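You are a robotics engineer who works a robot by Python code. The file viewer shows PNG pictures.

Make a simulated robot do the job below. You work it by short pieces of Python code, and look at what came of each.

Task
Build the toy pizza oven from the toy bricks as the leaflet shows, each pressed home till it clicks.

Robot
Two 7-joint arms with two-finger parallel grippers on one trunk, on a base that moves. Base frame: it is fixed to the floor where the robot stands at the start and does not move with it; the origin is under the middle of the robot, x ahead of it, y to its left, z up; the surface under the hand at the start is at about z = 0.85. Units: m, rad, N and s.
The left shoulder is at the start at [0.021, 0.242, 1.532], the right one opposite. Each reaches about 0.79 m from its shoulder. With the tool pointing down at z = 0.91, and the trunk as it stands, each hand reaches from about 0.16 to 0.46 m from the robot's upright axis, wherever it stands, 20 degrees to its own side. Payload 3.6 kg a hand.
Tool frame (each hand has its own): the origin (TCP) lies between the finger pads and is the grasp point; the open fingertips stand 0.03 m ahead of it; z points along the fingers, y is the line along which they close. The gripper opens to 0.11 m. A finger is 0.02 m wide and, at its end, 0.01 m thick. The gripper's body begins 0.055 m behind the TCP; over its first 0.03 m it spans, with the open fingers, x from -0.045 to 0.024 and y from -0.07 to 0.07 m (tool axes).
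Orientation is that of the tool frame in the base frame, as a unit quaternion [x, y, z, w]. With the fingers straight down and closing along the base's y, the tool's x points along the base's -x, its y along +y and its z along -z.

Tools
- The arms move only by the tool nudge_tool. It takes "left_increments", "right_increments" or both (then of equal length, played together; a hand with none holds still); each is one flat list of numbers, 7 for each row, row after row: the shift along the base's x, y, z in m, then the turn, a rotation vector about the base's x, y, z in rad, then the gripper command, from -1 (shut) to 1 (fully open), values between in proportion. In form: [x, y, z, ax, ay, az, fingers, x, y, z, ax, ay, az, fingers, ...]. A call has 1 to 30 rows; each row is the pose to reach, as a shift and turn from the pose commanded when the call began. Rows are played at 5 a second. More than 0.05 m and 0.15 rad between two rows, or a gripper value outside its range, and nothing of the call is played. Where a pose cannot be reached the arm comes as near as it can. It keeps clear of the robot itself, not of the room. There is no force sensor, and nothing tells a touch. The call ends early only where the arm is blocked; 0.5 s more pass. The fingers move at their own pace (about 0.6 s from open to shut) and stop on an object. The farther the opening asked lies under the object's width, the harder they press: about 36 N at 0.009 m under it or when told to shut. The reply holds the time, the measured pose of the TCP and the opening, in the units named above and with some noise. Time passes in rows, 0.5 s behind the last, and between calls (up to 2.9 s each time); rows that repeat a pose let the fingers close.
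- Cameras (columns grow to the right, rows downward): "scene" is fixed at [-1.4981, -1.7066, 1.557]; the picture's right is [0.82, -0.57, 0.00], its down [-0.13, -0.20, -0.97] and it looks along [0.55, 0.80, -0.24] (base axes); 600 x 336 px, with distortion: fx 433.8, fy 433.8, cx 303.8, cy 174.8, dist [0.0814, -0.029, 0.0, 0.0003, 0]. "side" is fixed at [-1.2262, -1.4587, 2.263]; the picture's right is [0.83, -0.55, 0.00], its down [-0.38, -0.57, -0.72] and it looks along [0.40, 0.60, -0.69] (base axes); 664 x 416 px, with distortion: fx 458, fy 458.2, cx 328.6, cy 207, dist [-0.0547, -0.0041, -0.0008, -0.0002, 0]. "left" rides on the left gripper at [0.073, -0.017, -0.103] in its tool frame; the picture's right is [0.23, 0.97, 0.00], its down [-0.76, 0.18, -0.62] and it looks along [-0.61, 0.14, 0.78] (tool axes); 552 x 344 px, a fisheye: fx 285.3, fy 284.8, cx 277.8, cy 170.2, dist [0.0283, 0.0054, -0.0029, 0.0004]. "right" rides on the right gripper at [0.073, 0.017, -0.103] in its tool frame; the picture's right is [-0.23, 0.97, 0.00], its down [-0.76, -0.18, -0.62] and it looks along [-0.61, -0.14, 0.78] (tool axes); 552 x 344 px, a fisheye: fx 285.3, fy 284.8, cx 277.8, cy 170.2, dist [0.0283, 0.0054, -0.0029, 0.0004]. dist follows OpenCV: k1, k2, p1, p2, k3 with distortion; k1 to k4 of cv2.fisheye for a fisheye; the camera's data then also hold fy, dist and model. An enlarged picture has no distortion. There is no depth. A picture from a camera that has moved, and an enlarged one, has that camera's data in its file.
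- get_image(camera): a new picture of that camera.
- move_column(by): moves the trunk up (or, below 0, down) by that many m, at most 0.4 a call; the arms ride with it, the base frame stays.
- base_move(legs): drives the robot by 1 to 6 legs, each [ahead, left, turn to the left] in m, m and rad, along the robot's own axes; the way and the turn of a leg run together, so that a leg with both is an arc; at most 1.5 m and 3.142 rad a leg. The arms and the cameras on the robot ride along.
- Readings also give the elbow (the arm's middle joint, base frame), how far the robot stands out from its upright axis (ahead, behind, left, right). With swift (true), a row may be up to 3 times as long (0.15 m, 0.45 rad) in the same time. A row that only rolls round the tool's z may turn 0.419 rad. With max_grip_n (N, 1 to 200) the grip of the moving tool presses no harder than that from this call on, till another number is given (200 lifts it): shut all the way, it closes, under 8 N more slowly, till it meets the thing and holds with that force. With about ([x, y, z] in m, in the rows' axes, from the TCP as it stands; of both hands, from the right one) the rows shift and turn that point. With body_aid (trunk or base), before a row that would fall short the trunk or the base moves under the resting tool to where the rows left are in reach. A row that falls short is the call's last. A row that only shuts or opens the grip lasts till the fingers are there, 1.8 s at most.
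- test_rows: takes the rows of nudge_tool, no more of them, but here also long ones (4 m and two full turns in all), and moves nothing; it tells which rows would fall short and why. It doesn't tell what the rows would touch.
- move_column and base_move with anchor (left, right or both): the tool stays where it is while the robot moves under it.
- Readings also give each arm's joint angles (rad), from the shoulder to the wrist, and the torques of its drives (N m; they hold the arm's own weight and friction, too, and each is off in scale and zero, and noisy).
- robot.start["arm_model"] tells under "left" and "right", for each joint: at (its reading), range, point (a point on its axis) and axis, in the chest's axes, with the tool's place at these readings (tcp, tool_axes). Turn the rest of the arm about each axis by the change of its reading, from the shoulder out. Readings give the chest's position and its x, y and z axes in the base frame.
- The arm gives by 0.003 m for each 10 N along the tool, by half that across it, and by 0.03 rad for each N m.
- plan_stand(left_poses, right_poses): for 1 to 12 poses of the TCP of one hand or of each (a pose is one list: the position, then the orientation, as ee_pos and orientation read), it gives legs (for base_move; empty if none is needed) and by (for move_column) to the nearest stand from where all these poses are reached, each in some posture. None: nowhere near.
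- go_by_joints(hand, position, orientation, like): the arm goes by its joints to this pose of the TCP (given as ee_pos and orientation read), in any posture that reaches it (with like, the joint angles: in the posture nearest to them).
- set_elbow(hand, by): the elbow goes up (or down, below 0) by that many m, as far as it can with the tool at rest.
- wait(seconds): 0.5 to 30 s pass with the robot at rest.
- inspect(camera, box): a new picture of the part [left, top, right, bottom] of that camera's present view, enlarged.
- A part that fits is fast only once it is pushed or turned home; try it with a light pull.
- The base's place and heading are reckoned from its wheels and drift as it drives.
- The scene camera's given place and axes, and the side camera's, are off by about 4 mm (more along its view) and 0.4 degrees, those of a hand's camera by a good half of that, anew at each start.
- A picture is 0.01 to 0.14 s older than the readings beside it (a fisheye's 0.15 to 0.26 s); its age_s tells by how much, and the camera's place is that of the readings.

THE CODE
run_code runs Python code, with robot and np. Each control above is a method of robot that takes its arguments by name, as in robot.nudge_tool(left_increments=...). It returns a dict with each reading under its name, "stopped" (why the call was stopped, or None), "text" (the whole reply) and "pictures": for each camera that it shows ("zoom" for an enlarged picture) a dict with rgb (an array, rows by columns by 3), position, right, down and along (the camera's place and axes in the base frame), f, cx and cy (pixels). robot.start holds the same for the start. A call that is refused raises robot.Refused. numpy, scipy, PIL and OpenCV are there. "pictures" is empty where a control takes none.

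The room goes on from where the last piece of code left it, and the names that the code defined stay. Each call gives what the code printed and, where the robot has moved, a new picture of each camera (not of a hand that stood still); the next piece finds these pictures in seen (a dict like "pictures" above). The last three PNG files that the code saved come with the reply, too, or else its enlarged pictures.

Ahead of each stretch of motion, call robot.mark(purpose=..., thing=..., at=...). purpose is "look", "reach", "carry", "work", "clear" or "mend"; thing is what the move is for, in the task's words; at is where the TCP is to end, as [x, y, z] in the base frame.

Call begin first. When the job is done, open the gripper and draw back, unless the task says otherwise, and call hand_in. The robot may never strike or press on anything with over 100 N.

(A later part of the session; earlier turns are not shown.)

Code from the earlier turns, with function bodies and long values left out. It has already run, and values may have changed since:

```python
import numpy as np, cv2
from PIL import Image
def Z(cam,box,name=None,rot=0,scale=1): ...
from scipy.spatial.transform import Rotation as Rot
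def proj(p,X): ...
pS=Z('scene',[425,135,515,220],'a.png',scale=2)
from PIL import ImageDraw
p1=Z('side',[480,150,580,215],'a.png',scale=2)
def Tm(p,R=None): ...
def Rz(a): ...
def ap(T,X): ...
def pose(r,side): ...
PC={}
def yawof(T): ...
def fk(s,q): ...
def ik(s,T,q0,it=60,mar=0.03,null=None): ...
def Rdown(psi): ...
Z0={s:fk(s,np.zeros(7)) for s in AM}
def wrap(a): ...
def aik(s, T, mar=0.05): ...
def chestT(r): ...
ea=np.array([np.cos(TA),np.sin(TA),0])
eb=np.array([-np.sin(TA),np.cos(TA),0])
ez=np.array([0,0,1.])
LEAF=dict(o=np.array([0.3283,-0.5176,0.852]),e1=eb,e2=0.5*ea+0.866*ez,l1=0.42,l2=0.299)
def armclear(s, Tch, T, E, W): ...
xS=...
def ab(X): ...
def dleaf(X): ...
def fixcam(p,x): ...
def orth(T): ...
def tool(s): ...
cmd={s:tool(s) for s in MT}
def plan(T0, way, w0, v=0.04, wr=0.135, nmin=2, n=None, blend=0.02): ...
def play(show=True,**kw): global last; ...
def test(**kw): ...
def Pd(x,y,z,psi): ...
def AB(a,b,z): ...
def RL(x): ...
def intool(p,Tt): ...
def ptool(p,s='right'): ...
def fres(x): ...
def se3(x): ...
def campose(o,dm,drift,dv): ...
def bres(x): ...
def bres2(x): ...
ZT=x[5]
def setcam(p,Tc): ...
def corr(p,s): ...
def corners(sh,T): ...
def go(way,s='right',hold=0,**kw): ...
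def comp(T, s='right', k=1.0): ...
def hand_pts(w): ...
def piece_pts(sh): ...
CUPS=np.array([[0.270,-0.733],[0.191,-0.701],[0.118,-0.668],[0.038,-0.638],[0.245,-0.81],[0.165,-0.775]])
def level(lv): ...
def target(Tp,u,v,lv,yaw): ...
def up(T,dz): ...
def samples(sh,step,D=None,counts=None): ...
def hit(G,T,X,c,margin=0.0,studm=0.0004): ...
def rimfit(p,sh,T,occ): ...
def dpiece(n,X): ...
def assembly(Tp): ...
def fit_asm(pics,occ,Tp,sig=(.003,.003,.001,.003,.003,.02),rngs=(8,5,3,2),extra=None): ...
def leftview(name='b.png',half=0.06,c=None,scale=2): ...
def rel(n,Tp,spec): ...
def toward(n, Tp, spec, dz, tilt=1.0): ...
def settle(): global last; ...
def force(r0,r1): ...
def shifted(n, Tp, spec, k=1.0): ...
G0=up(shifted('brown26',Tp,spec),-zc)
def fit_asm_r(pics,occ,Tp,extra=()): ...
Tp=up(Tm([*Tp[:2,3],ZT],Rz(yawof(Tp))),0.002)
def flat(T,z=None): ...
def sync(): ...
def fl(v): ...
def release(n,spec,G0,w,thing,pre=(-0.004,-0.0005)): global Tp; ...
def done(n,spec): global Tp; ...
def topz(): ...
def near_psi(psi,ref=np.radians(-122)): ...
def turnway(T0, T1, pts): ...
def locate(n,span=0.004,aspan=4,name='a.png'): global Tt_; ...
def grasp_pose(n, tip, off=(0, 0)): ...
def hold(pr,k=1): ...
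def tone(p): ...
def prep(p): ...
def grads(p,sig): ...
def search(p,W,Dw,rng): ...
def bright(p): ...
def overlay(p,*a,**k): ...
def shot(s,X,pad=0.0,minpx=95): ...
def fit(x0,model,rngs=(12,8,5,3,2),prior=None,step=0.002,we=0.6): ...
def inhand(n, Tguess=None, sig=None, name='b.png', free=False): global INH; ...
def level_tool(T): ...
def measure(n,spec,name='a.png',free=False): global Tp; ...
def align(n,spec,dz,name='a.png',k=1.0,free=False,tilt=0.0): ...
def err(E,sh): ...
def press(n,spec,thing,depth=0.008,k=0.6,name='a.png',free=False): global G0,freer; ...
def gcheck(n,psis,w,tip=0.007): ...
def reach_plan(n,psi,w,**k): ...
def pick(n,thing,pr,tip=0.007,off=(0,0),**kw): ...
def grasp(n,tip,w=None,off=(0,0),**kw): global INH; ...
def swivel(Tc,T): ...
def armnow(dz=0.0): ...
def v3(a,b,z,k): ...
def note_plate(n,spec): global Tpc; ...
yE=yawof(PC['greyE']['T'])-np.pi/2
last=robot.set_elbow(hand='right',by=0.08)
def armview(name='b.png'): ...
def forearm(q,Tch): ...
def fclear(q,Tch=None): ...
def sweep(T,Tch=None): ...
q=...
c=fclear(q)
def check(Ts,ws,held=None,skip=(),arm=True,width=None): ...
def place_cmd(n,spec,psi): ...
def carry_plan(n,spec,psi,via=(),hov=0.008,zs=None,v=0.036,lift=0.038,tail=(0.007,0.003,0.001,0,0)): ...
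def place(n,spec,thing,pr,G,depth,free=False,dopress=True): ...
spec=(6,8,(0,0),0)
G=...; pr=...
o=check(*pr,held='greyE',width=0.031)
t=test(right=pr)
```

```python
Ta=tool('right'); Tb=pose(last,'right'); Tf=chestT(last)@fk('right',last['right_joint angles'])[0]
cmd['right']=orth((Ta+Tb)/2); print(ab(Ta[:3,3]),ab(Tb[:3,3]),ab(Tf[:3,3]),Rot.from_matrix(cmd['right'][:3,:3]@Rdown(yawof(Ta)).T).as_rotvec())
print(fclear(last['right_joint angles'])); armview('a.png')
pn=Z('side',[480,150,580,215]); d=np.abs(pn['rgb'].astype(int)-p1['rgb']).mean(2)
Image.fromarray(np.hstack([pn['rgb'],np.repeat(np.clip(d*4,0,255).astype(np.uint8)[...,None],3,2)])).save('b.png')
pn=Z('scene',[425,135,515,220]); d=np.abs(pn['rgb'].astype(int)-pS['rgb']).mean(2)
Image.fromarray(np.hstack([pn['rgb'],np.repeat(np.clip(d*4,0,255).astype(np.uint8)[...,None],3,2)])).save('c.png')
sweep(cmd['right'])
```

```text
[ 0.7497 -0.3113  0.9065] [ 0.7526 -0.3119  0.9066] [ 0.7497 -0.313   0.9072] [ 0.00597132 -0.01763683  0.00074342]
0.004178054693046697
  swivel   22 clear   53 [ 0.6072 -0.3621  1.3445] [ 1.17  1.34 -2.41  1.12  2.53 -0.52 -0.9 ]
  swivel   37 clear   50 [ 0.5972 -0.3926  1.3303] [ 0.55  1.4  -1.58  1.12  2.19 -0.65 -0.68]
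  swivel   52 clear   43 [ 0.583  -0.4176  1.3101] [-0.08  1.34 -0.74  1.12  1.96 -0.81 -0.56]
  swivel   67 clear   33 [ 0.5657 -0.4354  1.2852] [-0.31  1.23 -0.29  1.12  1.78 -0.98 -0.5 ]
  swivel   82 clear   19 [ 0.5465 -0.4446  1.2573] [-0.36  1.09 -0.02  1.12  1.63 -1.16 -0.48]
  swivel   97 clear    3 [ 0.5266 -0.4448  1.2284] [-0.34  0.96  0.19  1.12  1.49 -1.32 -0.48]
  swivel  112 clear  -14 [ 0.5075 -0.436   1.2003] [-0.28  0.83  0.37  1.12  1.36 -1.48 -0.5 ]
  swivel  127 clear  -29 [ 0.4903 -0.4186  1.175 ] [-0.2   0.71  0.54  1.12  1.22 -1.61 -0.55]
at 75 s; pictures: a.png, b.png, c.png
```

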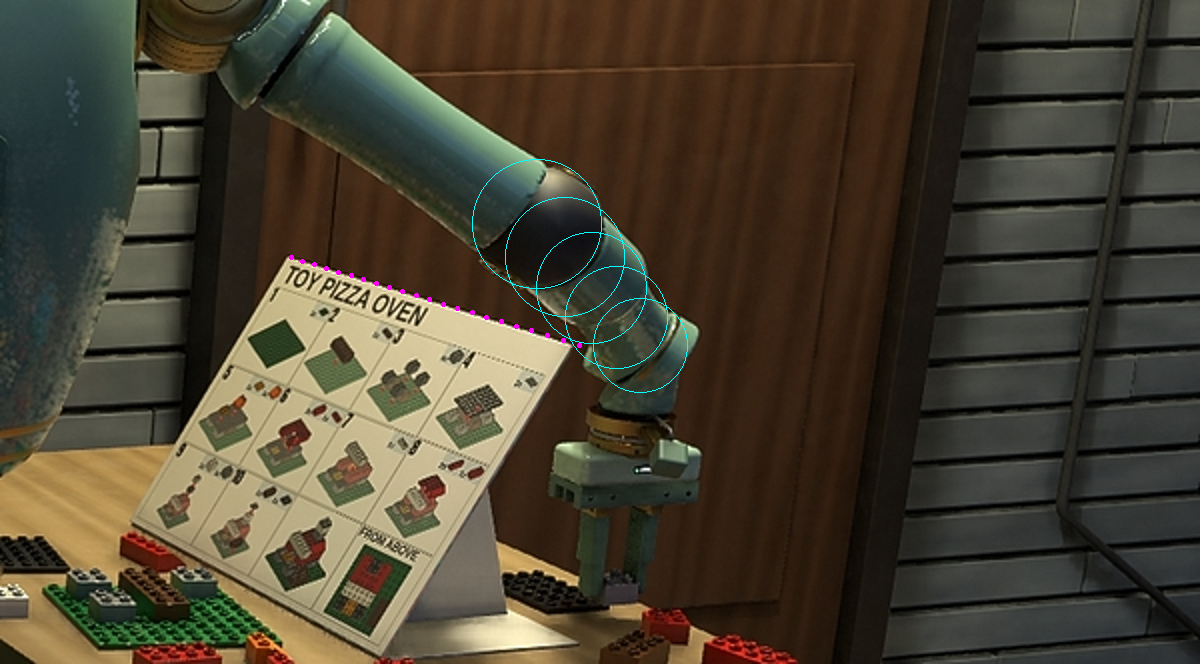

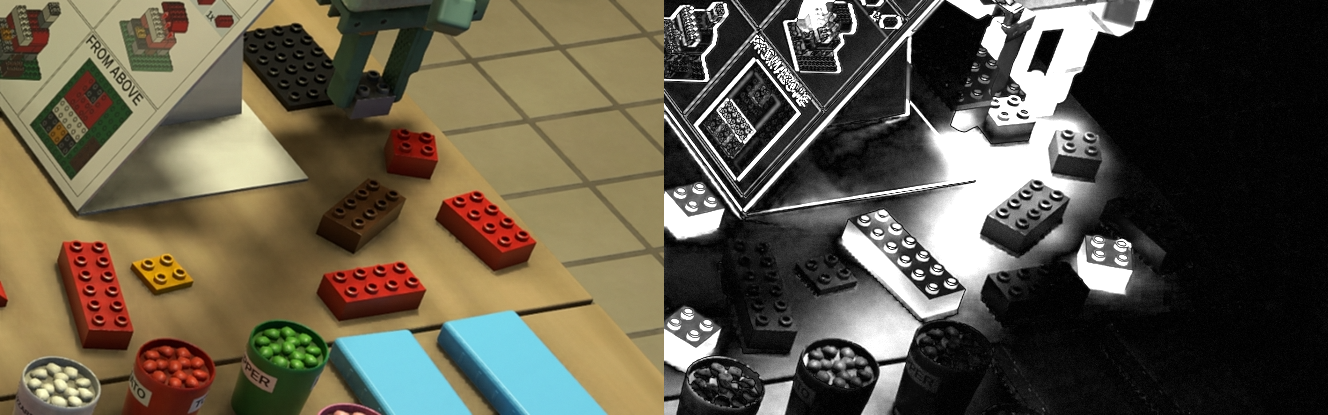

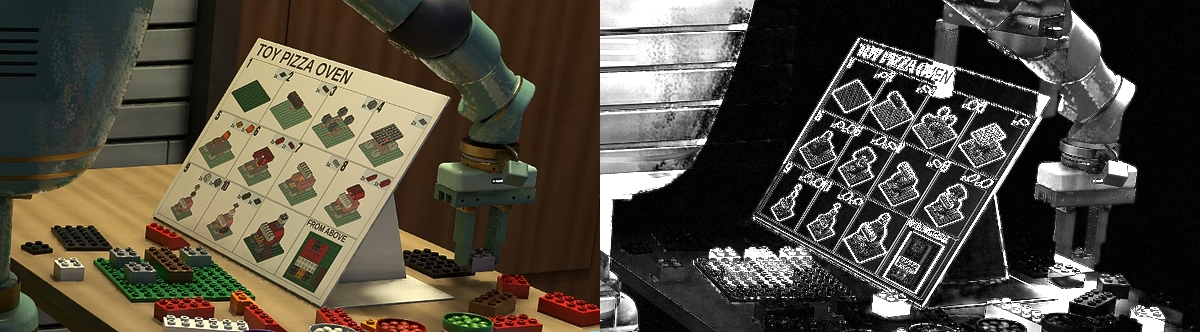

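```python
LEAF['o']=LEAF['o']-0.002*ea+0.001*eb
cmd['right']=orth(0.6*Ta+0.2*Tb+0.2*Tf)
T0=cmd['right']; H=Tm(AB(0.735,-0.455,0.965),Rdown(yE))
pr=plan(T0,[(Tm(AB(0.752,-0.32,0.965),Rdown(yE)),0),(H,0)],0,blend=0.025,v=0.035); pr=(pr[0],np.zeros(len(pr[0])))
o=check(*pr,held='greyE',width=0.031); t=test(right=pr)
robot.mark(purpose='mend',thing='grey 2x2 brick',at=fl(H[:3,3]))
if 'every row' in t['text']: r=play(right=pr); print(fclear(last['right_joint angles']))
```

```text
8 rows; {'leaflet': (35.8, 0), 'arm-leaf': (13.0, 0), 'elbow limit': (1190.9, 3)} q end [-0.92  0.9   0.72  1.27  1.67 -1.37 -0.69]
every row is in reach
right t 77.4 pos [ 0.5202 -0.6888  0.9653] err mm [-1.8  0.3  0.3] mrad [-3.5  2.7  4. ] w 0.0303 q [-0.876, 0.85, 0.763, 1.29, 1.627, -1.442, -0.675] tau [-2.6, 9.81, 5.46, 1.74, -0.16, -0.05, 0.04] elbow [ 0.4778 -0.5318  1.2626] chest z 1.4014
0.07978984205335463
at 77 s; pictures: scene, right, side
```

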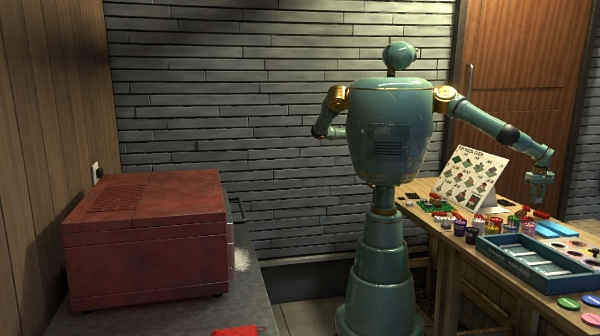

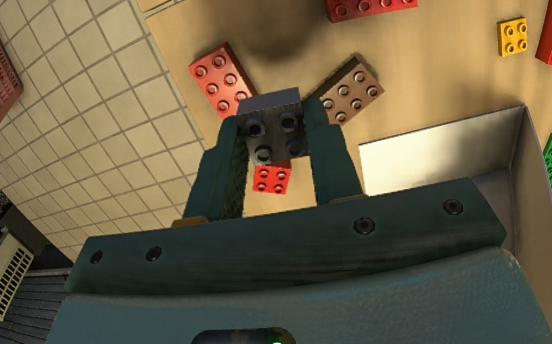

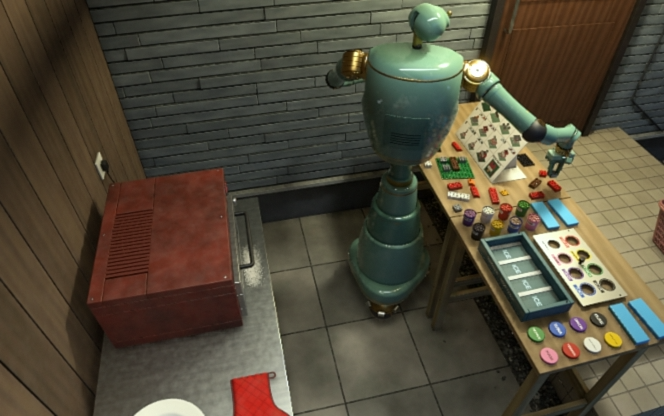

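```python
inhand('greyE',name=None)
def carry_from(n,spec,psi,via,hov=0.008,zs=None,v=0.04,tail=(0.007,0.003,0.001,0,0)):
    T0=cmd['right']; G=place_cmd(n,spec,psi); zs=zs or max(topz()+0.012+INH[2,3],G[2,3]+hov+0.024)
    Ts=turnway(T0,G,list(via)+[(*G[:2,3],zs,1.0)])+[up(G,hov+0.012)]
    Ts,ws=plan(T0,[(T,0.0) for T in Ts],0.0,blend=0.016,v=v); Ts=Ts+[up(G,hov+d) for d in tail]
    return (Ts,np.zeros(len(Ts))),G
pr,G=carry_from('greyE',spec,np.radians(-122),[v3(0.46,-0.45,0.935,0.6),v3(0.41,-0.35,0.93,0.9)],hov=0.009); o=check(*pr,held='greyE',width=0.031); t=test(right=pr)
if 'every row' in t['text'] and o['leaflet'][0]>0.018: E=place('greyE',spec,'grey 2x2 brick',pr,G,0.007)
```

```text
greyE in hand [-0.94  0.05 37.43] turn [ 0.  -0.1 -0.1] fit 109 55 0.14
20 rows; {'leaflet': (30.3, 3), 'arm-leaf': (37.1, 2), 'elbow limit': (218.9, 11), 'plate': (4.1, 19), 'brown26': (6.5, 16)} q end [-0.65 -0.06  0.29  2.16  0.71 -1.82  0.07]
every row is in reach
right t 81.5 pos [ 0.2956 -0.3755  0.9011] err mm [-0.8  0.1 -0.2] mrad [1.  0.9 1.6] w 0.0303 q [-0.625, -0.131, 0.346, 2.164, 0.684, -1.829, -0.009] tau [-2.2, 0.92, 0.74, 5.92, -0.12, -0.02, 0.01] elbow [ 0.2107 -0.4449  1.1372] chest z 1.4028
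greyE in hand [-0.87  0.04 37.35] turn [ 0.  -0.   0.2] fit 109 56 0.13
  plate moved [-1.43  2.54 -1.21] [ 0.9 -0.6  7.6] 992 747 0.25
  off place: mm [0.65 1.65 9.26] tilt [-0.7  1.2] yaw mrad -0.8
greyE in hand [-0.88  0.04 37.36] turn [ 0.  -0.   0.3] fit 109 56 0.1
  plate moved [ 0.03 -0.48 -0.71] [ 0.5  3.1 -0.2] 914 703 0.19
  off place: mm [-0.41  0.33  5.08] tilt [ 0.8 -0.9] yaw mrad -1.5
  force [  3.3  -0.4 -30.6] None
greyE in hand [-0.87  0.02 37.24] turn [0.  0.3 0.3] fit 109 62 0.26
  plate moved [ 1.15 -0.63 -1.37] [ 2.1 -0.4  1.2] 905 692 0.2
  off place: mm [-0.9   0.1   4.59] tilt [-6.5 -2.5] yaw mrad 0.5
at 84 s; pictures: scene, right, side, a.png
```

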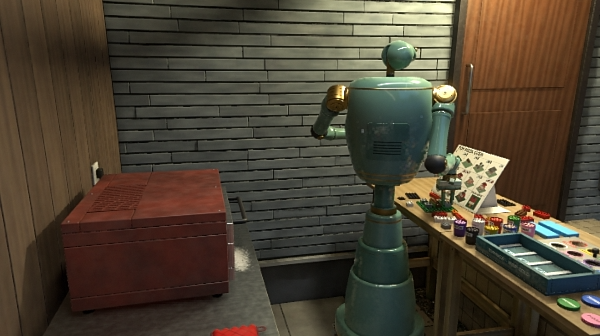

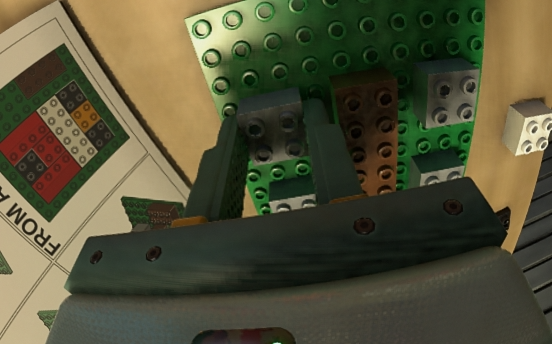

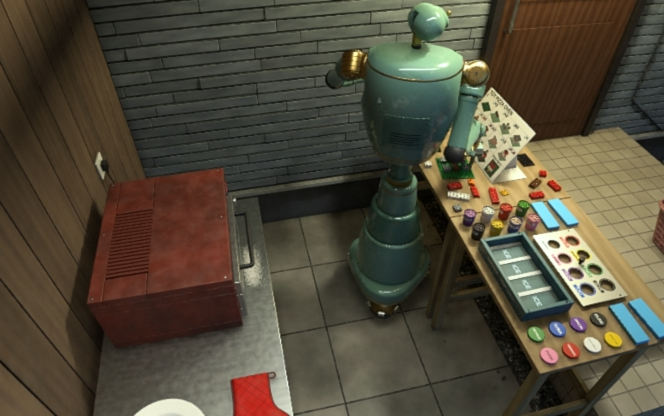

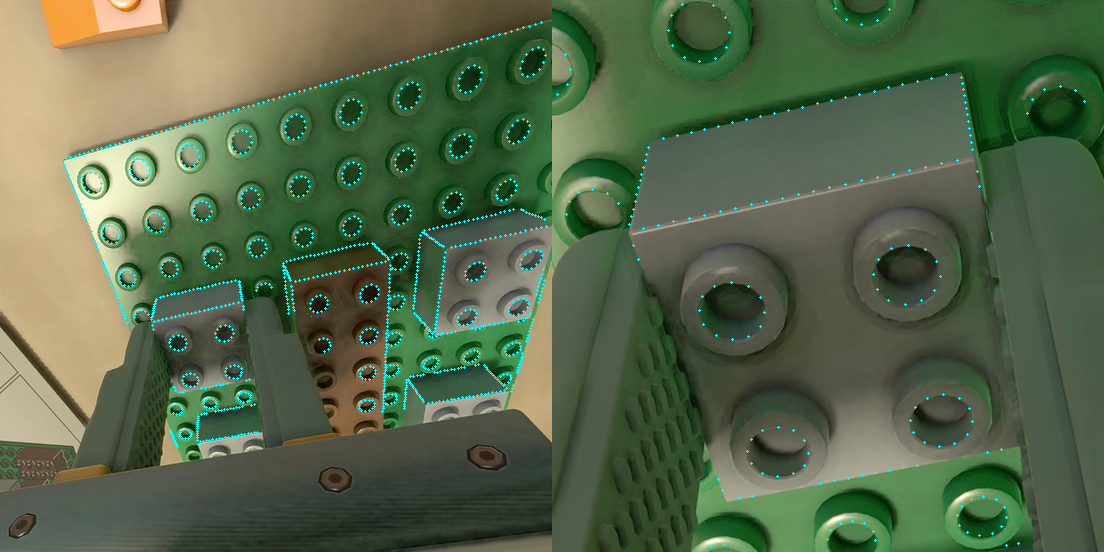

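```python
def retry(n,spec,thing,depth,free=False,k=1.0):
    E=np.linalg.inv(target(Tp,*spec))@PC[n]['T']; G=toward(n,Tp,spec,E[2,3],0.0); G[:2,3]=cmd['right'][:2,3]+k*(G-cmd['right'])[:2,3]; G[2,3]=G0[2,3]
    robot.mark(purpose='mend',thing=thing,at=fl(G[:3,3]))
    play(show=False,right=([up(G0,0.001),up(G,0.0065),up(G,0.0055),up(G,0.0052),up(G,0.0052)],[0.0]*5))
    return measure(n,spec,free=free)
E=retry('greyE',spec,'grey 2x2 brick',0.007)
if err(E,PC['greyE']['sh'])<0.0007: E=press('greyE',spec,'grey 2x2 brick',0.007,k=0.9)
```

```text
greyE in hand [-1.06 -0.07 37.54] turn [ 0.   0.4 -0.1] fit 109 48 0.33
  plate moved [-1.15  1.38 -0.3 ] [-0.3 -0.7 -2.7] 944 718 0.23
  off place: mm [-0.33  0.18  4.8 ] tilt [-0.5  0.8] yaw mrad -1.2
  force [  1.2   1.5 -18.8] None
greyE in hand [-1.   -0.05 37.46] turn [-0.   0.6  0.2] fit 109 69 0.27
  plate moved [-0.38 -0.98  0.44] [ 2.3  0.1 -1.4] 835 645 0.22
  off place: mm [-0.2   0.    0.19] tilt [ 1.9 -2. ] yaw mrad 1.9
at 86 s; pictures: scene, right, side, a.png
```

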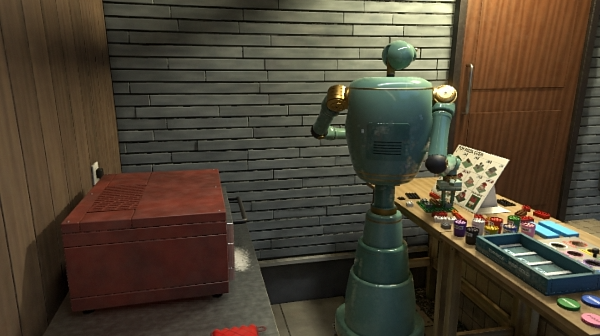

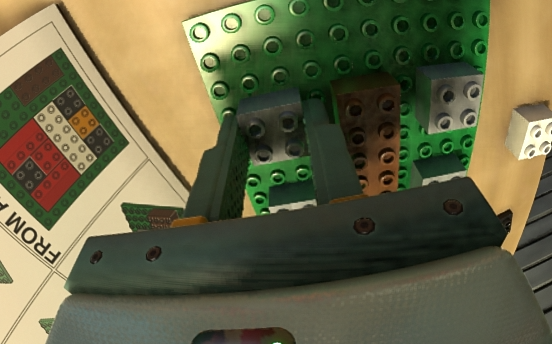

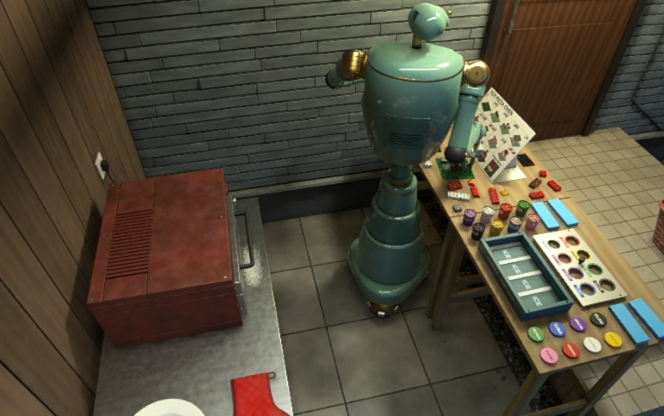

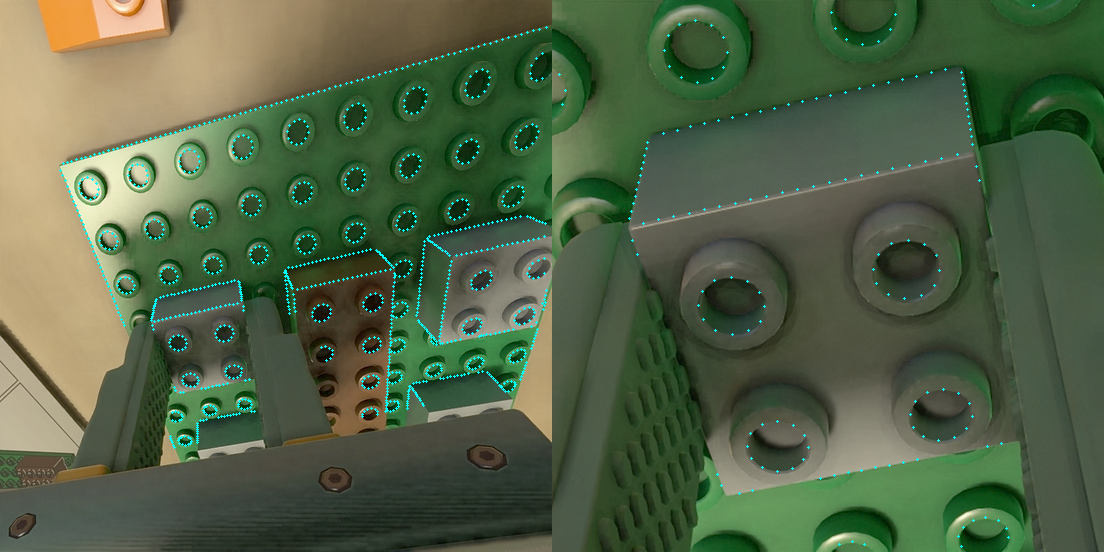

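```python
note_plate('greyE',spec)
release('greyE',spec,G0,0.038,'grey 2x2 brick',pre=(-0.001,))
PC['black2']['T'][:2,3]+=[-0.0025,0.002]
P2=PC['black2']['T']; y2=yawof(P2)+np.pi/2; Tch=chestT(last)
def swv(q,Tch):
    P=ap(Tch,fk('right',q)[1]); ax=(P[5]-P[1])/np.linalg.norm(P[5]-P[1]); upv=ez-ax*(ax@ez); upv/=np.linalg.norm(upv); rt=np.cross(ax,upv); return np.degrees(np.arctan2((P[3]-P[1])@rt,(P[3]-P[1])@upv))
def sim(q,Ts,Tch,T0):
    o=[]
    for T in Ts:
        for f in np.linspace(0,1,6)[1:]:
            Tq=Tm(T0[:3,3]*(1-f)+T[:3,3]*f,Rot.from_rotvec(f*Rot.from_matrix(T[:3,:3]@T0[:3,:3].T).as_rotvec()).as_matrix()@T0[:3,:3]); q,ok=ik('right',np.linalg.inv(Tch)@Tq,q)
        T0=T; print('    ',ab(T[:3,3]),ok,'swivel %.0f clear %.0f'%(swv(q,Tch),fclear(q,Tch)*1000),np.round(q,2))
    return q
for zz in(0.965,):
    H=Pd(*P2[:2,3],zz,y2); sweep(H)
    Q,_,_=aik('right',np.linalg.inv(Tch)@H); Q=Q[(Q[:,5]<0)&(Q[:,1]>0)&(Q[:,0]<1.6)]
    for sw in(30,45,60):
        q=Q[np.argmin([abs(swv(q,Tch)-sw) for q in Q])]; print(sw,np.round(q,2))
        sim(q,[Pd(*P2[:2,3],z,y2) for z in(0.915,0.88,0.92,0.97)]+[Tm(AB(0.745,b,0.975),Rdown(y2)) for b in(-0.3,-0.38,-0.46)],Tch,H)
```

```text
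plate in command frame [ 0.2626 -0.3358  0.8489] -121.77 seen [ 0.2622 -0.3351  0.8498] -121.96
  swivel   44 clear   56 [ 0.6111 -0.3738  1.3736] [ 1.48  1.42 -2.37  1.34  2.04 -0.79 -1.98]
  swivel   59 clear   56 [ 0.5993 -0.4025  1.3445] [ 0.27  1.44 -0.97  1.34  1.87 -0.99 -1.89]
  swivel   74 clear   56 [ 0.5832 -0.4222  1.3104] [-0.21  1.31 -0.28  1.34  1.74 -1.19 -1.84]
  swivel   89 clear   56 [ 0.5639 -0.4316  1.2736] [-0.28  1.16 -0.01  1.34  1.63 -1.4  -1.82]
  swivel  104 clear   38 [ 0.5428 -0.43    1.2367] [-0.25  1.    0.18  1.34  1.53 -1.59 -1.81]
  swivel  119 clear   19 [ 0.5213 -0.4176  1.2022] [-0.18  0.85  0.33  1.34  1.42 -1.77 -1.83]
30 [ 1.48  1.42 -2.37  1.34  2.04 -0.79 -1.98]
     [ 0.7426 -0.2372  0.915 ] True swivel 32 clear 48 [ 1.25  1.27 -2.35  1.17  2.26 -0.62 -2.18]
     [ 0.7426 -0.2372  0.88  ] True swivel 27 clear 41 [ 1.06  1.16 -2.26  1.01  2.42 -0.58 -2.33]
     [ 0.7426 -0.2372  0.92  ] True swivel 33 clear 48 [ 1.28  1.28 -2.37  1.19  2.24 -0.63 -2.16]
     [ 0.7426 -0.2372  0.97  ] True swivel 45 clear 57 [ 1.52  1.44 -2.4   1.35  2.03 -0.81 -1.97]
     [ 0.745 -0.3    0.975] True swivel 46 clear 62 [ 1.54  1.6  -2.4   1.39  2.01 -0.82 -2.08]
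     [ 0.745 -0.38   0.975] True swivel 44 clear 62 [ 1.54  1.75 -2.43  1.36  2.07 -0.8  -2.31]
     [ 0.745 -0.46   0.975] True swivel 42 clear 94 [ 1.61  1.87 -2.52  1.25  2.19 -0.82 -2.59]
45 [ 1.48  1.42 -2.37  1.34  2.04 -0.79 -1.98]
     [ 0.7426 -0.2372  0.915 ] True swivel 32 clear 48 [ 1.25  1.27 -2.35  1.17  2.26 -0.62 -2.18]
     [ 0.7426 -0.2372  0.88  ] True swivel 27 clear 41 [ 1.06  1.16 -2.26  1.01  2.42 -0.58 -2.33]
     [ 0.7426 -0.2372  0.92  ] True swivel 33 clear 48 [ 1.28  1.28 -2.37  1.19  2.24 -0.63 -2.16]
     [ 0.7426 -0.2372  0.97  ] True swivel 45 clear 57 [ 1.52  1.44 -2.4   1.35  2.03 -0.81 -1.97]
     [ 0.745 -0.3    0.975] True swivel 46 clear 62 [ 1.54  1.6  -2.4   1.39  2.01 -0.82 -2.08]
     [ 0.745 -0.38   0.975] True swivel 44 clear 62 [ 1.54  1.75 -2.43  1.36  2.07 -0.8  -2.31]
     [ 0.745 -0.46   0.975] True swivel 42 clear 94 [ 1.61  1.87 -2.52  1.25  2.19 -0.82 -2.59]
60 [ 0.27  1.44 -0.97  1.34  1.87 -0.99 -1.89]
     [ 0.7426 -0.2372  0.915 ] True swivel 62 clear 45 [ 0.27  1.29 -0.97  1.17  1.83 -0.96 -1.97]
     [ 0.7426 -0.2372  0.88  ] True swivel 64 clear 23 [ 0.29  1.18 -0.97  1.01  1.82 -0.94 -2.05]
     [ 0.7426 -0.2372  0.92  ] True swivel 61 clear 47 [ 0.27  1.31 -0.97  1.19  1.83 -0.96 -1.96]
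     [ 0.7426 -0.2372  0.97  ] True swivel 59 clear 57 [ 0.27  1.46 -0.96  1.36  1.88 -1.   -1.88]
     [ 0.745 -0.3    0.975] True swivel 43 clear 62 [ 0.14  1.59 -1.04  1.39  2.04 -0.79 -2.11]
     [ 0.745 -0.38   0.975] True swivel 25 clear 62 [ 0.07  1.68 -1.24  1.36  2.4  -0.58 -2.55]
     [ 0.745 -0.46   0.975] True swivel 16 clear 94 [ 0.63  1.7  -1.93  1.25  2.75 -0.57 -2.97]
at 87 s; pictures: scene, right, side
```

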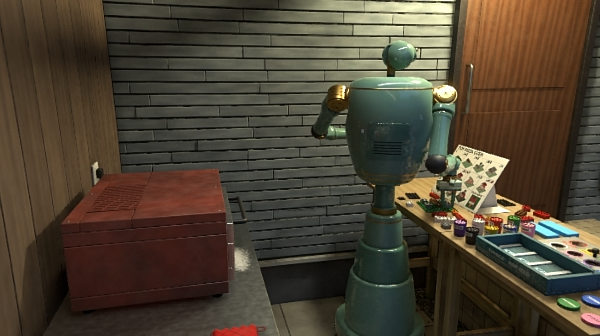

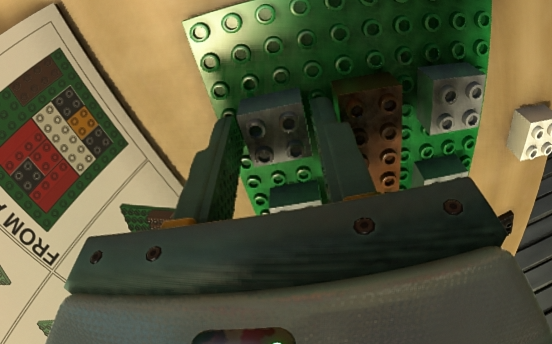

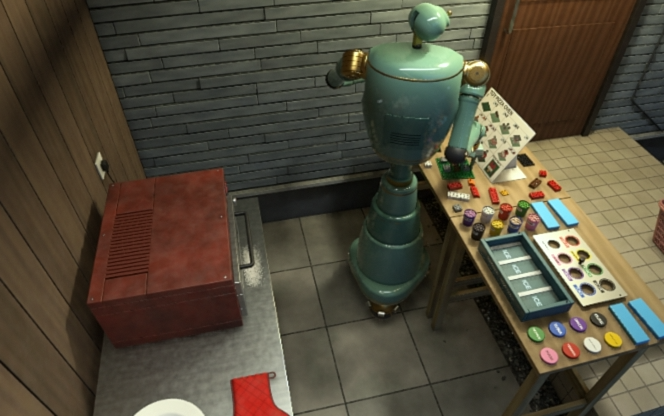

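```python
def worst(T,Tch,lo=40,hi=165):
    Q,_,_=aik('right',np.linalg.inv(Tch)@T); Q=Q[(Q[:,5]<0)&(Q[:,1]>-0.4)&(Q[:,0]<1.6)]; c=[(round(fclear(q,Tch)*1000),round(swv(q,Tch))) for q in Q if lo<swv(q,Tch)<hi]; return min(c) if c else None
for z in(0.98,1.0,1.02,1.04): print(z,[worst(Tm(AB(0.745,b,z),Rdown(y2)),Tch) for b in(-0.237,-0.3,-0.36,-0.42,-0.48)])
T0=cmd['right']; H=Pd(*P2[:2,3],1.02,y2)
Ts=turnway(T0,H,[(*T0[:2,3],0.93,0),v3(0.42,-0.38,0.94,0.15),v3(0.50,-0.48,0.96,0.35),v3(0.66,-0.49,1.0,0.7),v3(0.75,-0.43,1.025,0.95),v3(0.748,-0.35,1.025,1.0)])+[H]
pr=plan(T0,[(T,0.038) for T in Ts],0.038,blend=0.04,v=0.043); pr=(pr[0],np.array([0.038]*(len(pr[0])-6)+[0.108]*6))
o=check(*pr); t=test(right=pr)
print([worst(T,Tch) for T in pr[0][8:]])
```

```text
0.98 [(-3, 160), (-5, 164), (-3, 163), (25, 160), (61, 163)]
1.0 [(6, 161), (8, 160), (8, 164), (31, 162), (63, 164)]
1.02 [(10, 158), (19, 162), (22, 161), (39, 164), (72, 161)]
1.04 [(13, 164), (26, 163), (32, 162), (51, 160), (73, 163)]
22 rows; {'leaflet': (33.6, 10), 'brown26': (3.7, 0), 'plate': (6.0, 0), 'greyE': (2.1, 0), 'arm-leaf': (83.4, 11), 'elbow limit': (208.2, 3)} q end [-0.48  1.22  0.25  1.48  1.73 -1.52 -1.72]
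every row is in reach
[(111, 96), (96, 41), (85, 145), (83, 97), (87, 44), (77, 162), (59, 165), (51, 162), (39, 160), (26, 160), (21, 164), (19, 163), (11, 162), (9, 163)]
at 87 s; pictures: scene, side
```

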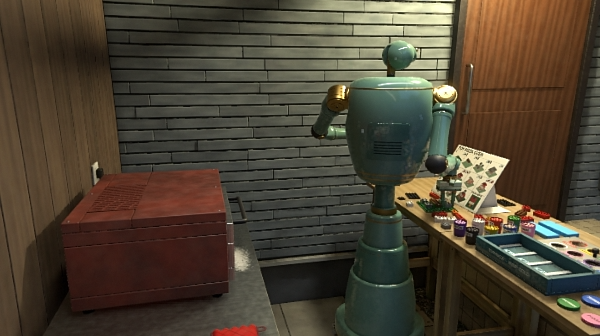

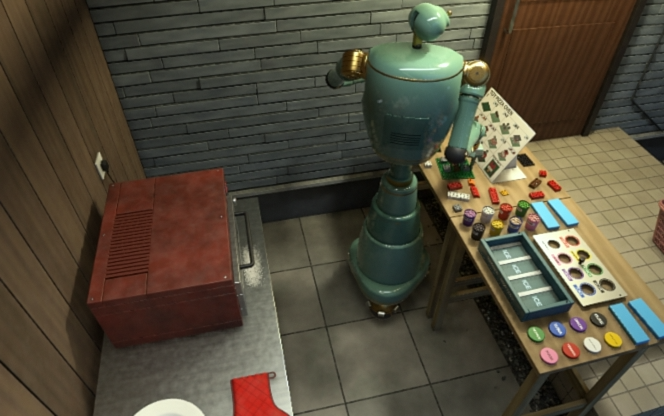

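```python
H=Pd(*P2[:2,3],0.99,y2)
Ts=turnway(T0,H,[(*T0[:2,3],0.93,0),v3(0.42,-0.38,0.94,0.15),v3(0.50,-0.48,0.96,0.35),v3(0.66,-0.49,1.0,0.7),v3(0.75,-0.43,1.02,0.95),v3(0.748,-0.33,1.02,1.0)])+[H]
pr=plan(T0,[(T,0.038) for T in Ts],0.038,blend=0.04,v=0.043); pr=hold((pr[0],np.array([0.038]*(len(pr[0])-6)+[0.108]*6)))
o=check(*pr); t=test(right=pr)
robot.mark(purpose='reach',thing='black 4x6 plate',at=fl([*P2[:2,3],ZT+0.031]))
if 'every row' in t['text']:
    r=play(right=pr); q=last['right_joint angles']; print(swv(q,chestT(last)),fclear(q)); sweep(cmd['right']); T,ok=locate('black2')
```

```text
23 rows; {'leaflet': (33.5, 10), 'brown26': (3.7, 0), 'plate': (6.0, 0), 'greyE': (2.1, 0), 'arm-leaf': (67.0, 21), 'elbow limit': (208.4, 3)} q end [-0.35  1.15  0.14  1.41  1.65 -1.5  -1.76]
every row is in reach
right t 91.9 pos [ 0.6087 -0.49    0.9906] err mm [ 1.2 -1.3  0.6] mrad [-3.7  3.4  0.5] w 0.1083 q [-0.227, 0.909, 0.36, 1.401, 1.51, -1.829, -1.763] tau [3.15, 12.79, 5.47, 3.87, -0.1, 0.01, -0.02] elbow [ 0.5295 -0.4268  1.2186] chest z 1.4019
116.40184275542825 0.03560940519826371
  swivel   16 clear   67 [ 0.6182 -0.3052  1.4323] [-1.09  2.01 -0.16  1.41  2.64 -0.49 -2.4 ]
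  swivel   31 clear   67 [ 0.617  -0.3472  1.4164] [-1.06  1.85  0.01  1.41  2.26 -0.65 -2.11]
  swivel   61 clear   67 [ 0.5987 -0.413   1.3593] [-0.02  1.49 -0.63  1.41  1.88 -1.05 -1.85]
  swivel   76 clear   67 [ 0.5829 -0.4324  1.322 ] [-0.38  1.34 -0.07  1.41  1.76 -1.26 -1.79]
  swivel   91 clear   67 [ 0.564  -0.4408  1.2821] [-0.36  1.17  0.12  1.41  1.66 -1.47 -1.77]
  swivel  106 clear   51 [ 0.5433 -0.4376  1.2424] [-0.29  1.01  0.27  1.41  1.57 -1.68 -1.76]
  swivel  121 clear   29 [ 0.5222 -0.423   1.2055] [-0.2   0.86  0.4   1.41  1.47 -1.88 -1.77]
black2 at [ 0.6087 -0.4863  0.8487] -111.29 moved [ 1.3  2.3 -0.6] -0.3 tilt [-2.3  1.5] fit 495 315 0.23
at 92 s; pictures: scene, right, side, a.png
```

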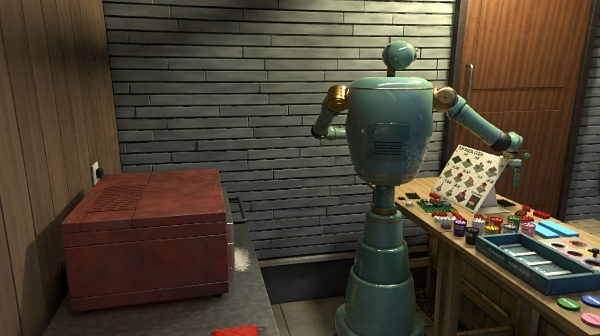

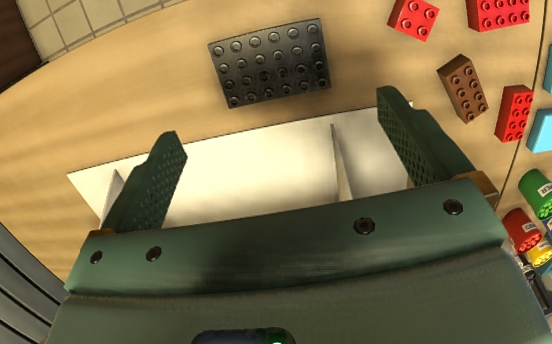

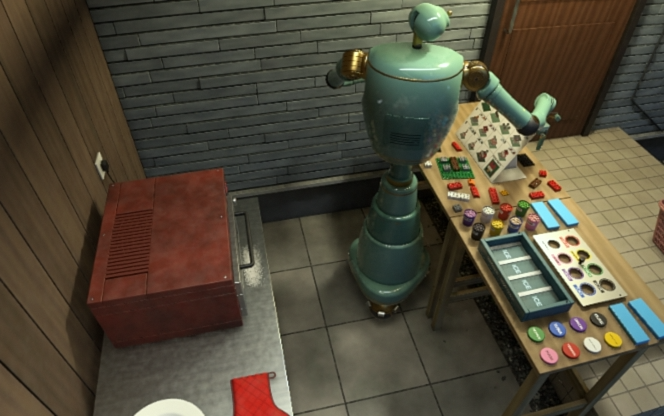

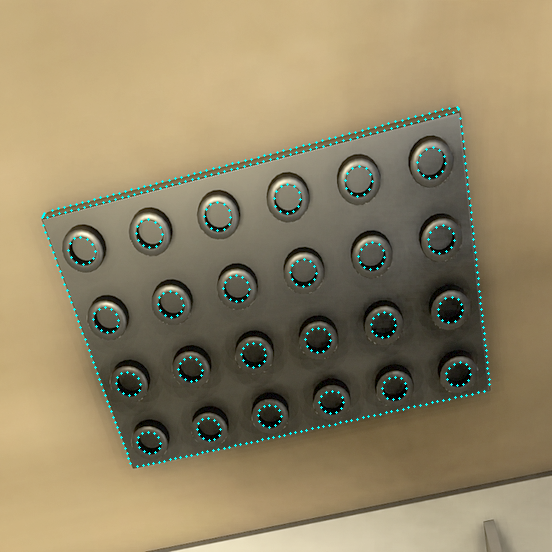

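```python
last=robot.set_elbow(hand='right',by=0.142); q=np.array(last['right_joint angles']); print(last['stopped'],last['t'],q,swv(q,chestT(last)),fclear(q))
G=grasp_pose('black2',0.001)
sim(q,[up(G,d) for d in(0.07,0.03,0)],chestT(last),cmd['right'])
pr=hold(plan(cmd['right'],[(up(G,0.028),0.108)],0.108,v=0.03)); pr=(pr[0],np.full(len(pr[0]),0.108)); t=test(right=pr)
if 'every row' in t['text'] and swv(q,chestT(last))<70:
    r=play(right=pr); q=np.array(last['right_joint angles']); print(swv(q,chestT(last)),fclear(q)); T,ok=locate('black2'); G=grasp_pose('black2',0.001); sim(q,[up(G,d) for d in(0.01,0)],chestT(last),cmd['right']); check([up(G,0.01),G],[0.108]*2,arm=False)
```

```text
None 93.5 [-0.195  1.452 -0.4    1.396  1.855 -1.107 -1.843] 64.75253932545549 0.06843563597944904
     [ 0.7414 -0.2337  0.9492] True swivel 74 clear 49 [-0.09  1.28 -0.42  1.28  1.73 -1.16 -1.86]
     [ 0.7414 -0.2337  0.9092] True swivel 80 clear 27 [ 0.    1.15 -0.45  1.14  1.65 -1.16 -1.93]
     [ 0.7414 -0.2337  0.8792] True swivel 84 clear 3 [ 0.07  1.05 -0.47  1.    1.6  -1.14 -2.02]
every row is in reach
right t 95.0 pos [ 0.6085 -0.4846  0.9088] err mm [0.9 0.3 1.6] mrad [-1.3  3.4  6.4] w 0.1083 q [0.002, 1.147, -0.447, 1.133, 1.653, -1.166, -1.941] tau [4.17, 14.79, 4.88, 1.22, -0.15, 0.01, 0.04] elbow [ 0.5728 -0.4029  1.2619] chest z 1.4032
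80.12893526788494 0.027183173095106372
black2 at [ 0.6079 -0.4888  0.8487] -111.26 moved [-0.8 -2.4 -0.6] 0.03 tilt [-2.6  1.7] fit 483 356 0.3
     [ 0.7425 -0.2376  0.8881] True swivel 82 clear 11 [ 0.04  1.08 -0.46  1.04  1.62 -1.14 -2.  ]
     [ 0.7425 -0.2376  0.8781] True swivel 84 clear 3 [ 0.06  1.05 -0.46  0.99  1.61 -1.14 -2.03]
2 rows; {'leaflet': (46.4, 1), 'black2': (5.4, 1)} q end
at 95 s; pictures: scene, right, side, a.png
```

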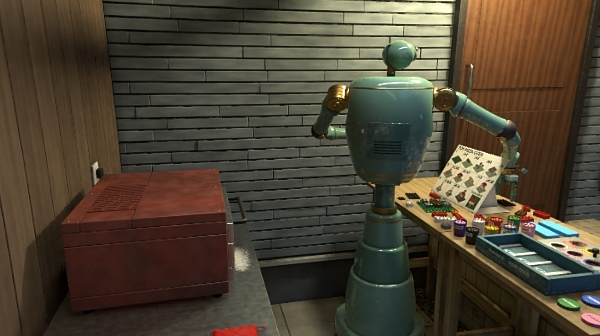

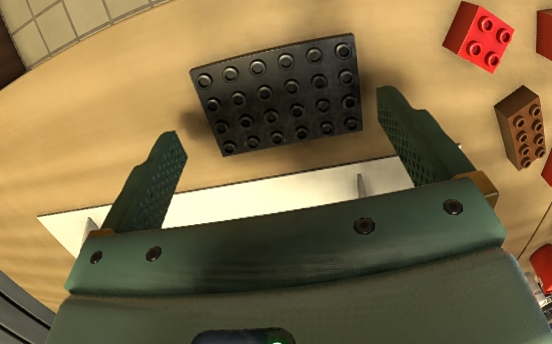

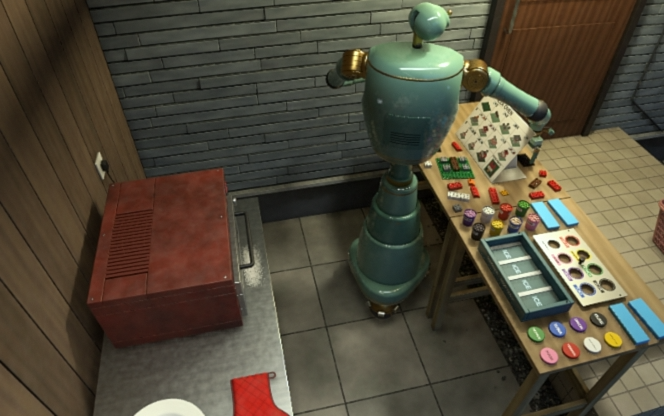

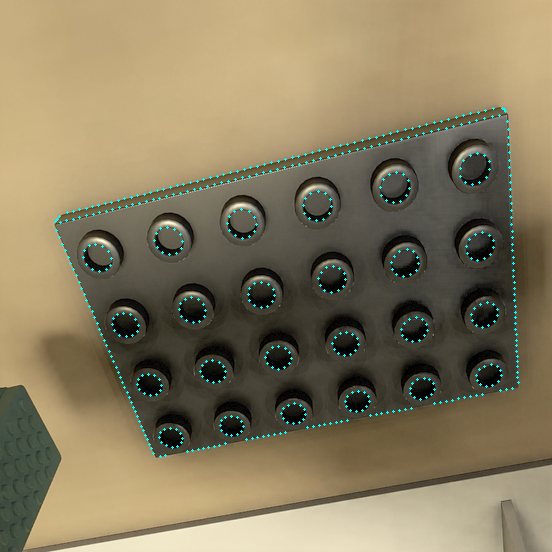

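```python
last=robot.set_elbow(hand='right',by=0.045); q=np.array(last['right_joint angles']); print(last['stopped'],last['t'],q,swv(q,chestT(last)),fclear(q))
T,ok=locate('black2'); G=grasp_pose('black2',0.0007); q2=sim(q,[up(G,d) for d in(0.01,0)],chestT(last),cmd['right'])
if fclear(q2)>0.015:
    grasp('black2',0.0007); q=np.array(last['right_joint angles']); print(fclear(q))
    T0=cmd['right']; sim(q,[up(T0,d) for d in(0.04,0.08,0.11,0.135)],chestT(last),T0)
```

```text
None 96.3 [ 0.396  1.29  -1.138  1.141  1.871 -0.918 -1.99 ] 58.659851282622334 0.04426749382424028
black2 at [ 0.6065 -0.4882  0.8486] -111.33 moved [-1.4  0.5 -0.7] -0.07 tilt [-0.6  0.4] fit 483 371 0.23
     [ 0.742  -0.2369  0.8879] True swivel 59 clear 32 [ 0.38  1.23 -1.14  1.05  1.88 -0.89 -2.04]
     [ 0.742  -0.2369  0.8779] True swivel 59 clear 25 [ 0.38  1.19 -1.14  1.    1.88 -0.88 -2.07]
right t 98.4 pos [ 0.6078 -0.4884  0.8798] err mm [ 0.8 -0.3  1.8] mrad [ 4.9 -0.7  0.3] w 0.0946 q [0.374, 1.199, -1.122, 1.009, 1.885, -0.887, -2.072] tau [4.65, 12.73, 3.61, -0.91, 0.03, -0.1, -0.04] elbow [ 0.5866 -0.3695  1.2794] chest z 1.4022
black2 in hand [ 1.27 -0.01 30.5 ] turn [-0.4  0.1 -1.1] fit 450 366 0.26
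0.02703202836305324
     [ 0.742  -0.2369  0.9179] True swivel 58 clear 47 [ 0.38  1.32 -1.13  1.18  1.87 -0.92 -1.97]
     [ 0.742  -0.2369  0.9579] True swivel 57 clear 52 [ 0.4   1.43 -1.12  1.32  1.89 -0.96 -1.9 ]
     [ 0.742  -0.2369  0.9879] True swivel 57 clear 65 [ 0.41  1.51 -1.11  1.4   1.91 -1.   -1.86]
     [ 0.742  -0.2369  1.0129] True swivel 58 clear 80 [ 0.43  1.57 -1.1   1.46  1.94 -1.03 -1.84]
at 98 s; pictures: scene, right, side, a.png, b.png
```

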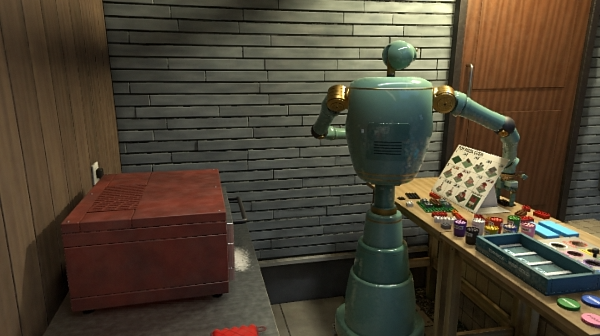

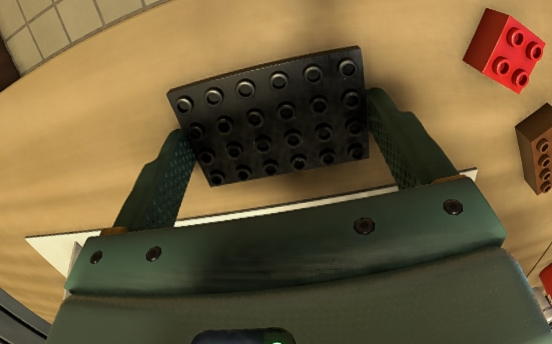

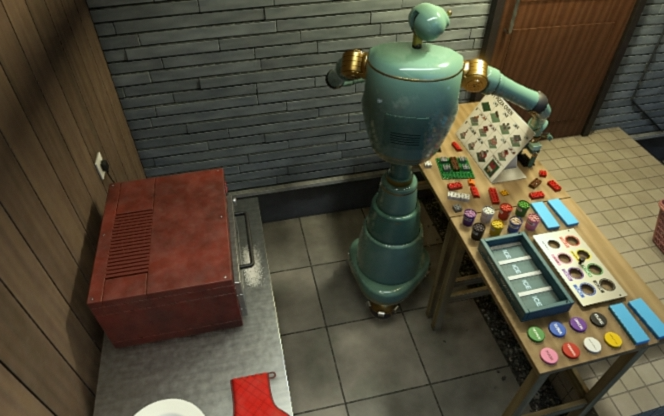

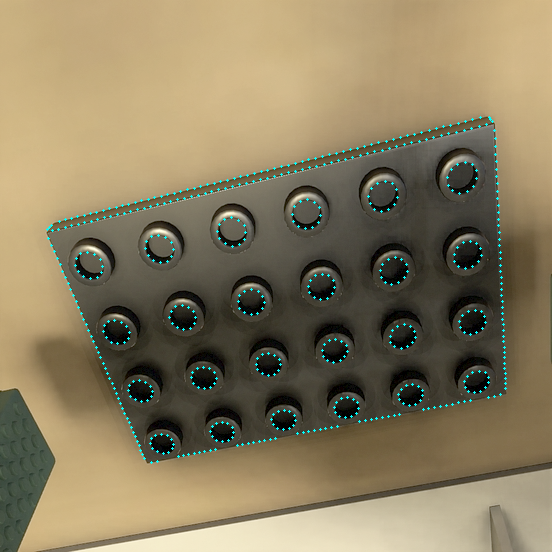

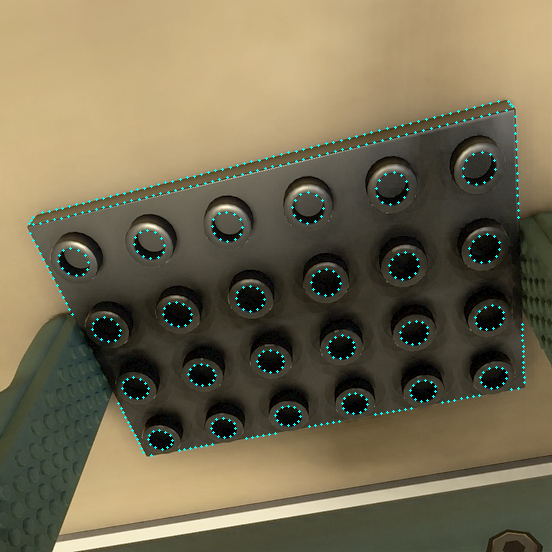

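```python
spec=(4,7,(1,0),0); Gp=place_cmd('black2',spec,np.radians(-32))
robot.mark(purpose='carry',thing='black 4x6 plate',at=fl(Gp[:3,3]))
T0=cmd['right']; r=play(right=([up(T0,d) for d in(0.004,0.016,0.04,0.065,0.085,0.092)],[0.0]*6)); q=np.array(last['right_joint angles']); print(swv(q,chestT(last)),fclear(q))
inhand('black2',free=True,name='a.png'); sweep(cmd['right'])
```

```text
right t 100.0 pos [ 0.6077 -0.4871  0.9687] err mm [ 0.8  1.  -1.2] mrad [ 4.4 -0.8  1.5] w 0.0946 q [0.389, 1.461, -1.096, 1.349, 1.899, -0.977, -1.888] tau [5.27, 14.53, 5.06, -0.35, -0.05, -0.15, 0.03] elbow [ 0.6021 -0.4005  1.3491] chest z 1.4022
57.774347920270834 0.05773004968674999
black2 in hand [ 1.26 -0.01 30.5 ] turn [-0.4  0.5 -1.3] fit 450 362 0.31
  swivel   49 clear   57 [ 0.607  -0.3857  1.3683] [ 1.21  1.47 -2.03  1.36  1.98 -0.87 -1.93]
  swivel   64 clear   57 [ 0.5936 -0.4117  1.3366] [-0.04  1.42 -0.57  1.36  1.83 -1.07 -1.85]
  swivel   79 clear   57 [ 0.5763 -0.428   1.3006] [-0.28  1.27 -0.13  1.36  1.71 -1.27 -1.81]
  swivel   94 clear   54 [ 0.5563 -0.4336  1.2629] [-0.29  1.11  0.09  1.36  1.6  -1.48 -1.79]
  swivel  109 clear   34 [ 0.5349 -0.428   1.2259] [-0.24  0.95  0.25  1.36  1.5  -1.67 -1.8 ]
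  swivel  124 clear   16 [ 0.5136 -0.4117  1.1922] [-0.16  0.8   0.4   1.36  1.4  -1.85 -1.82]
at 100 s; pictures: scene, right, side, a.png
```

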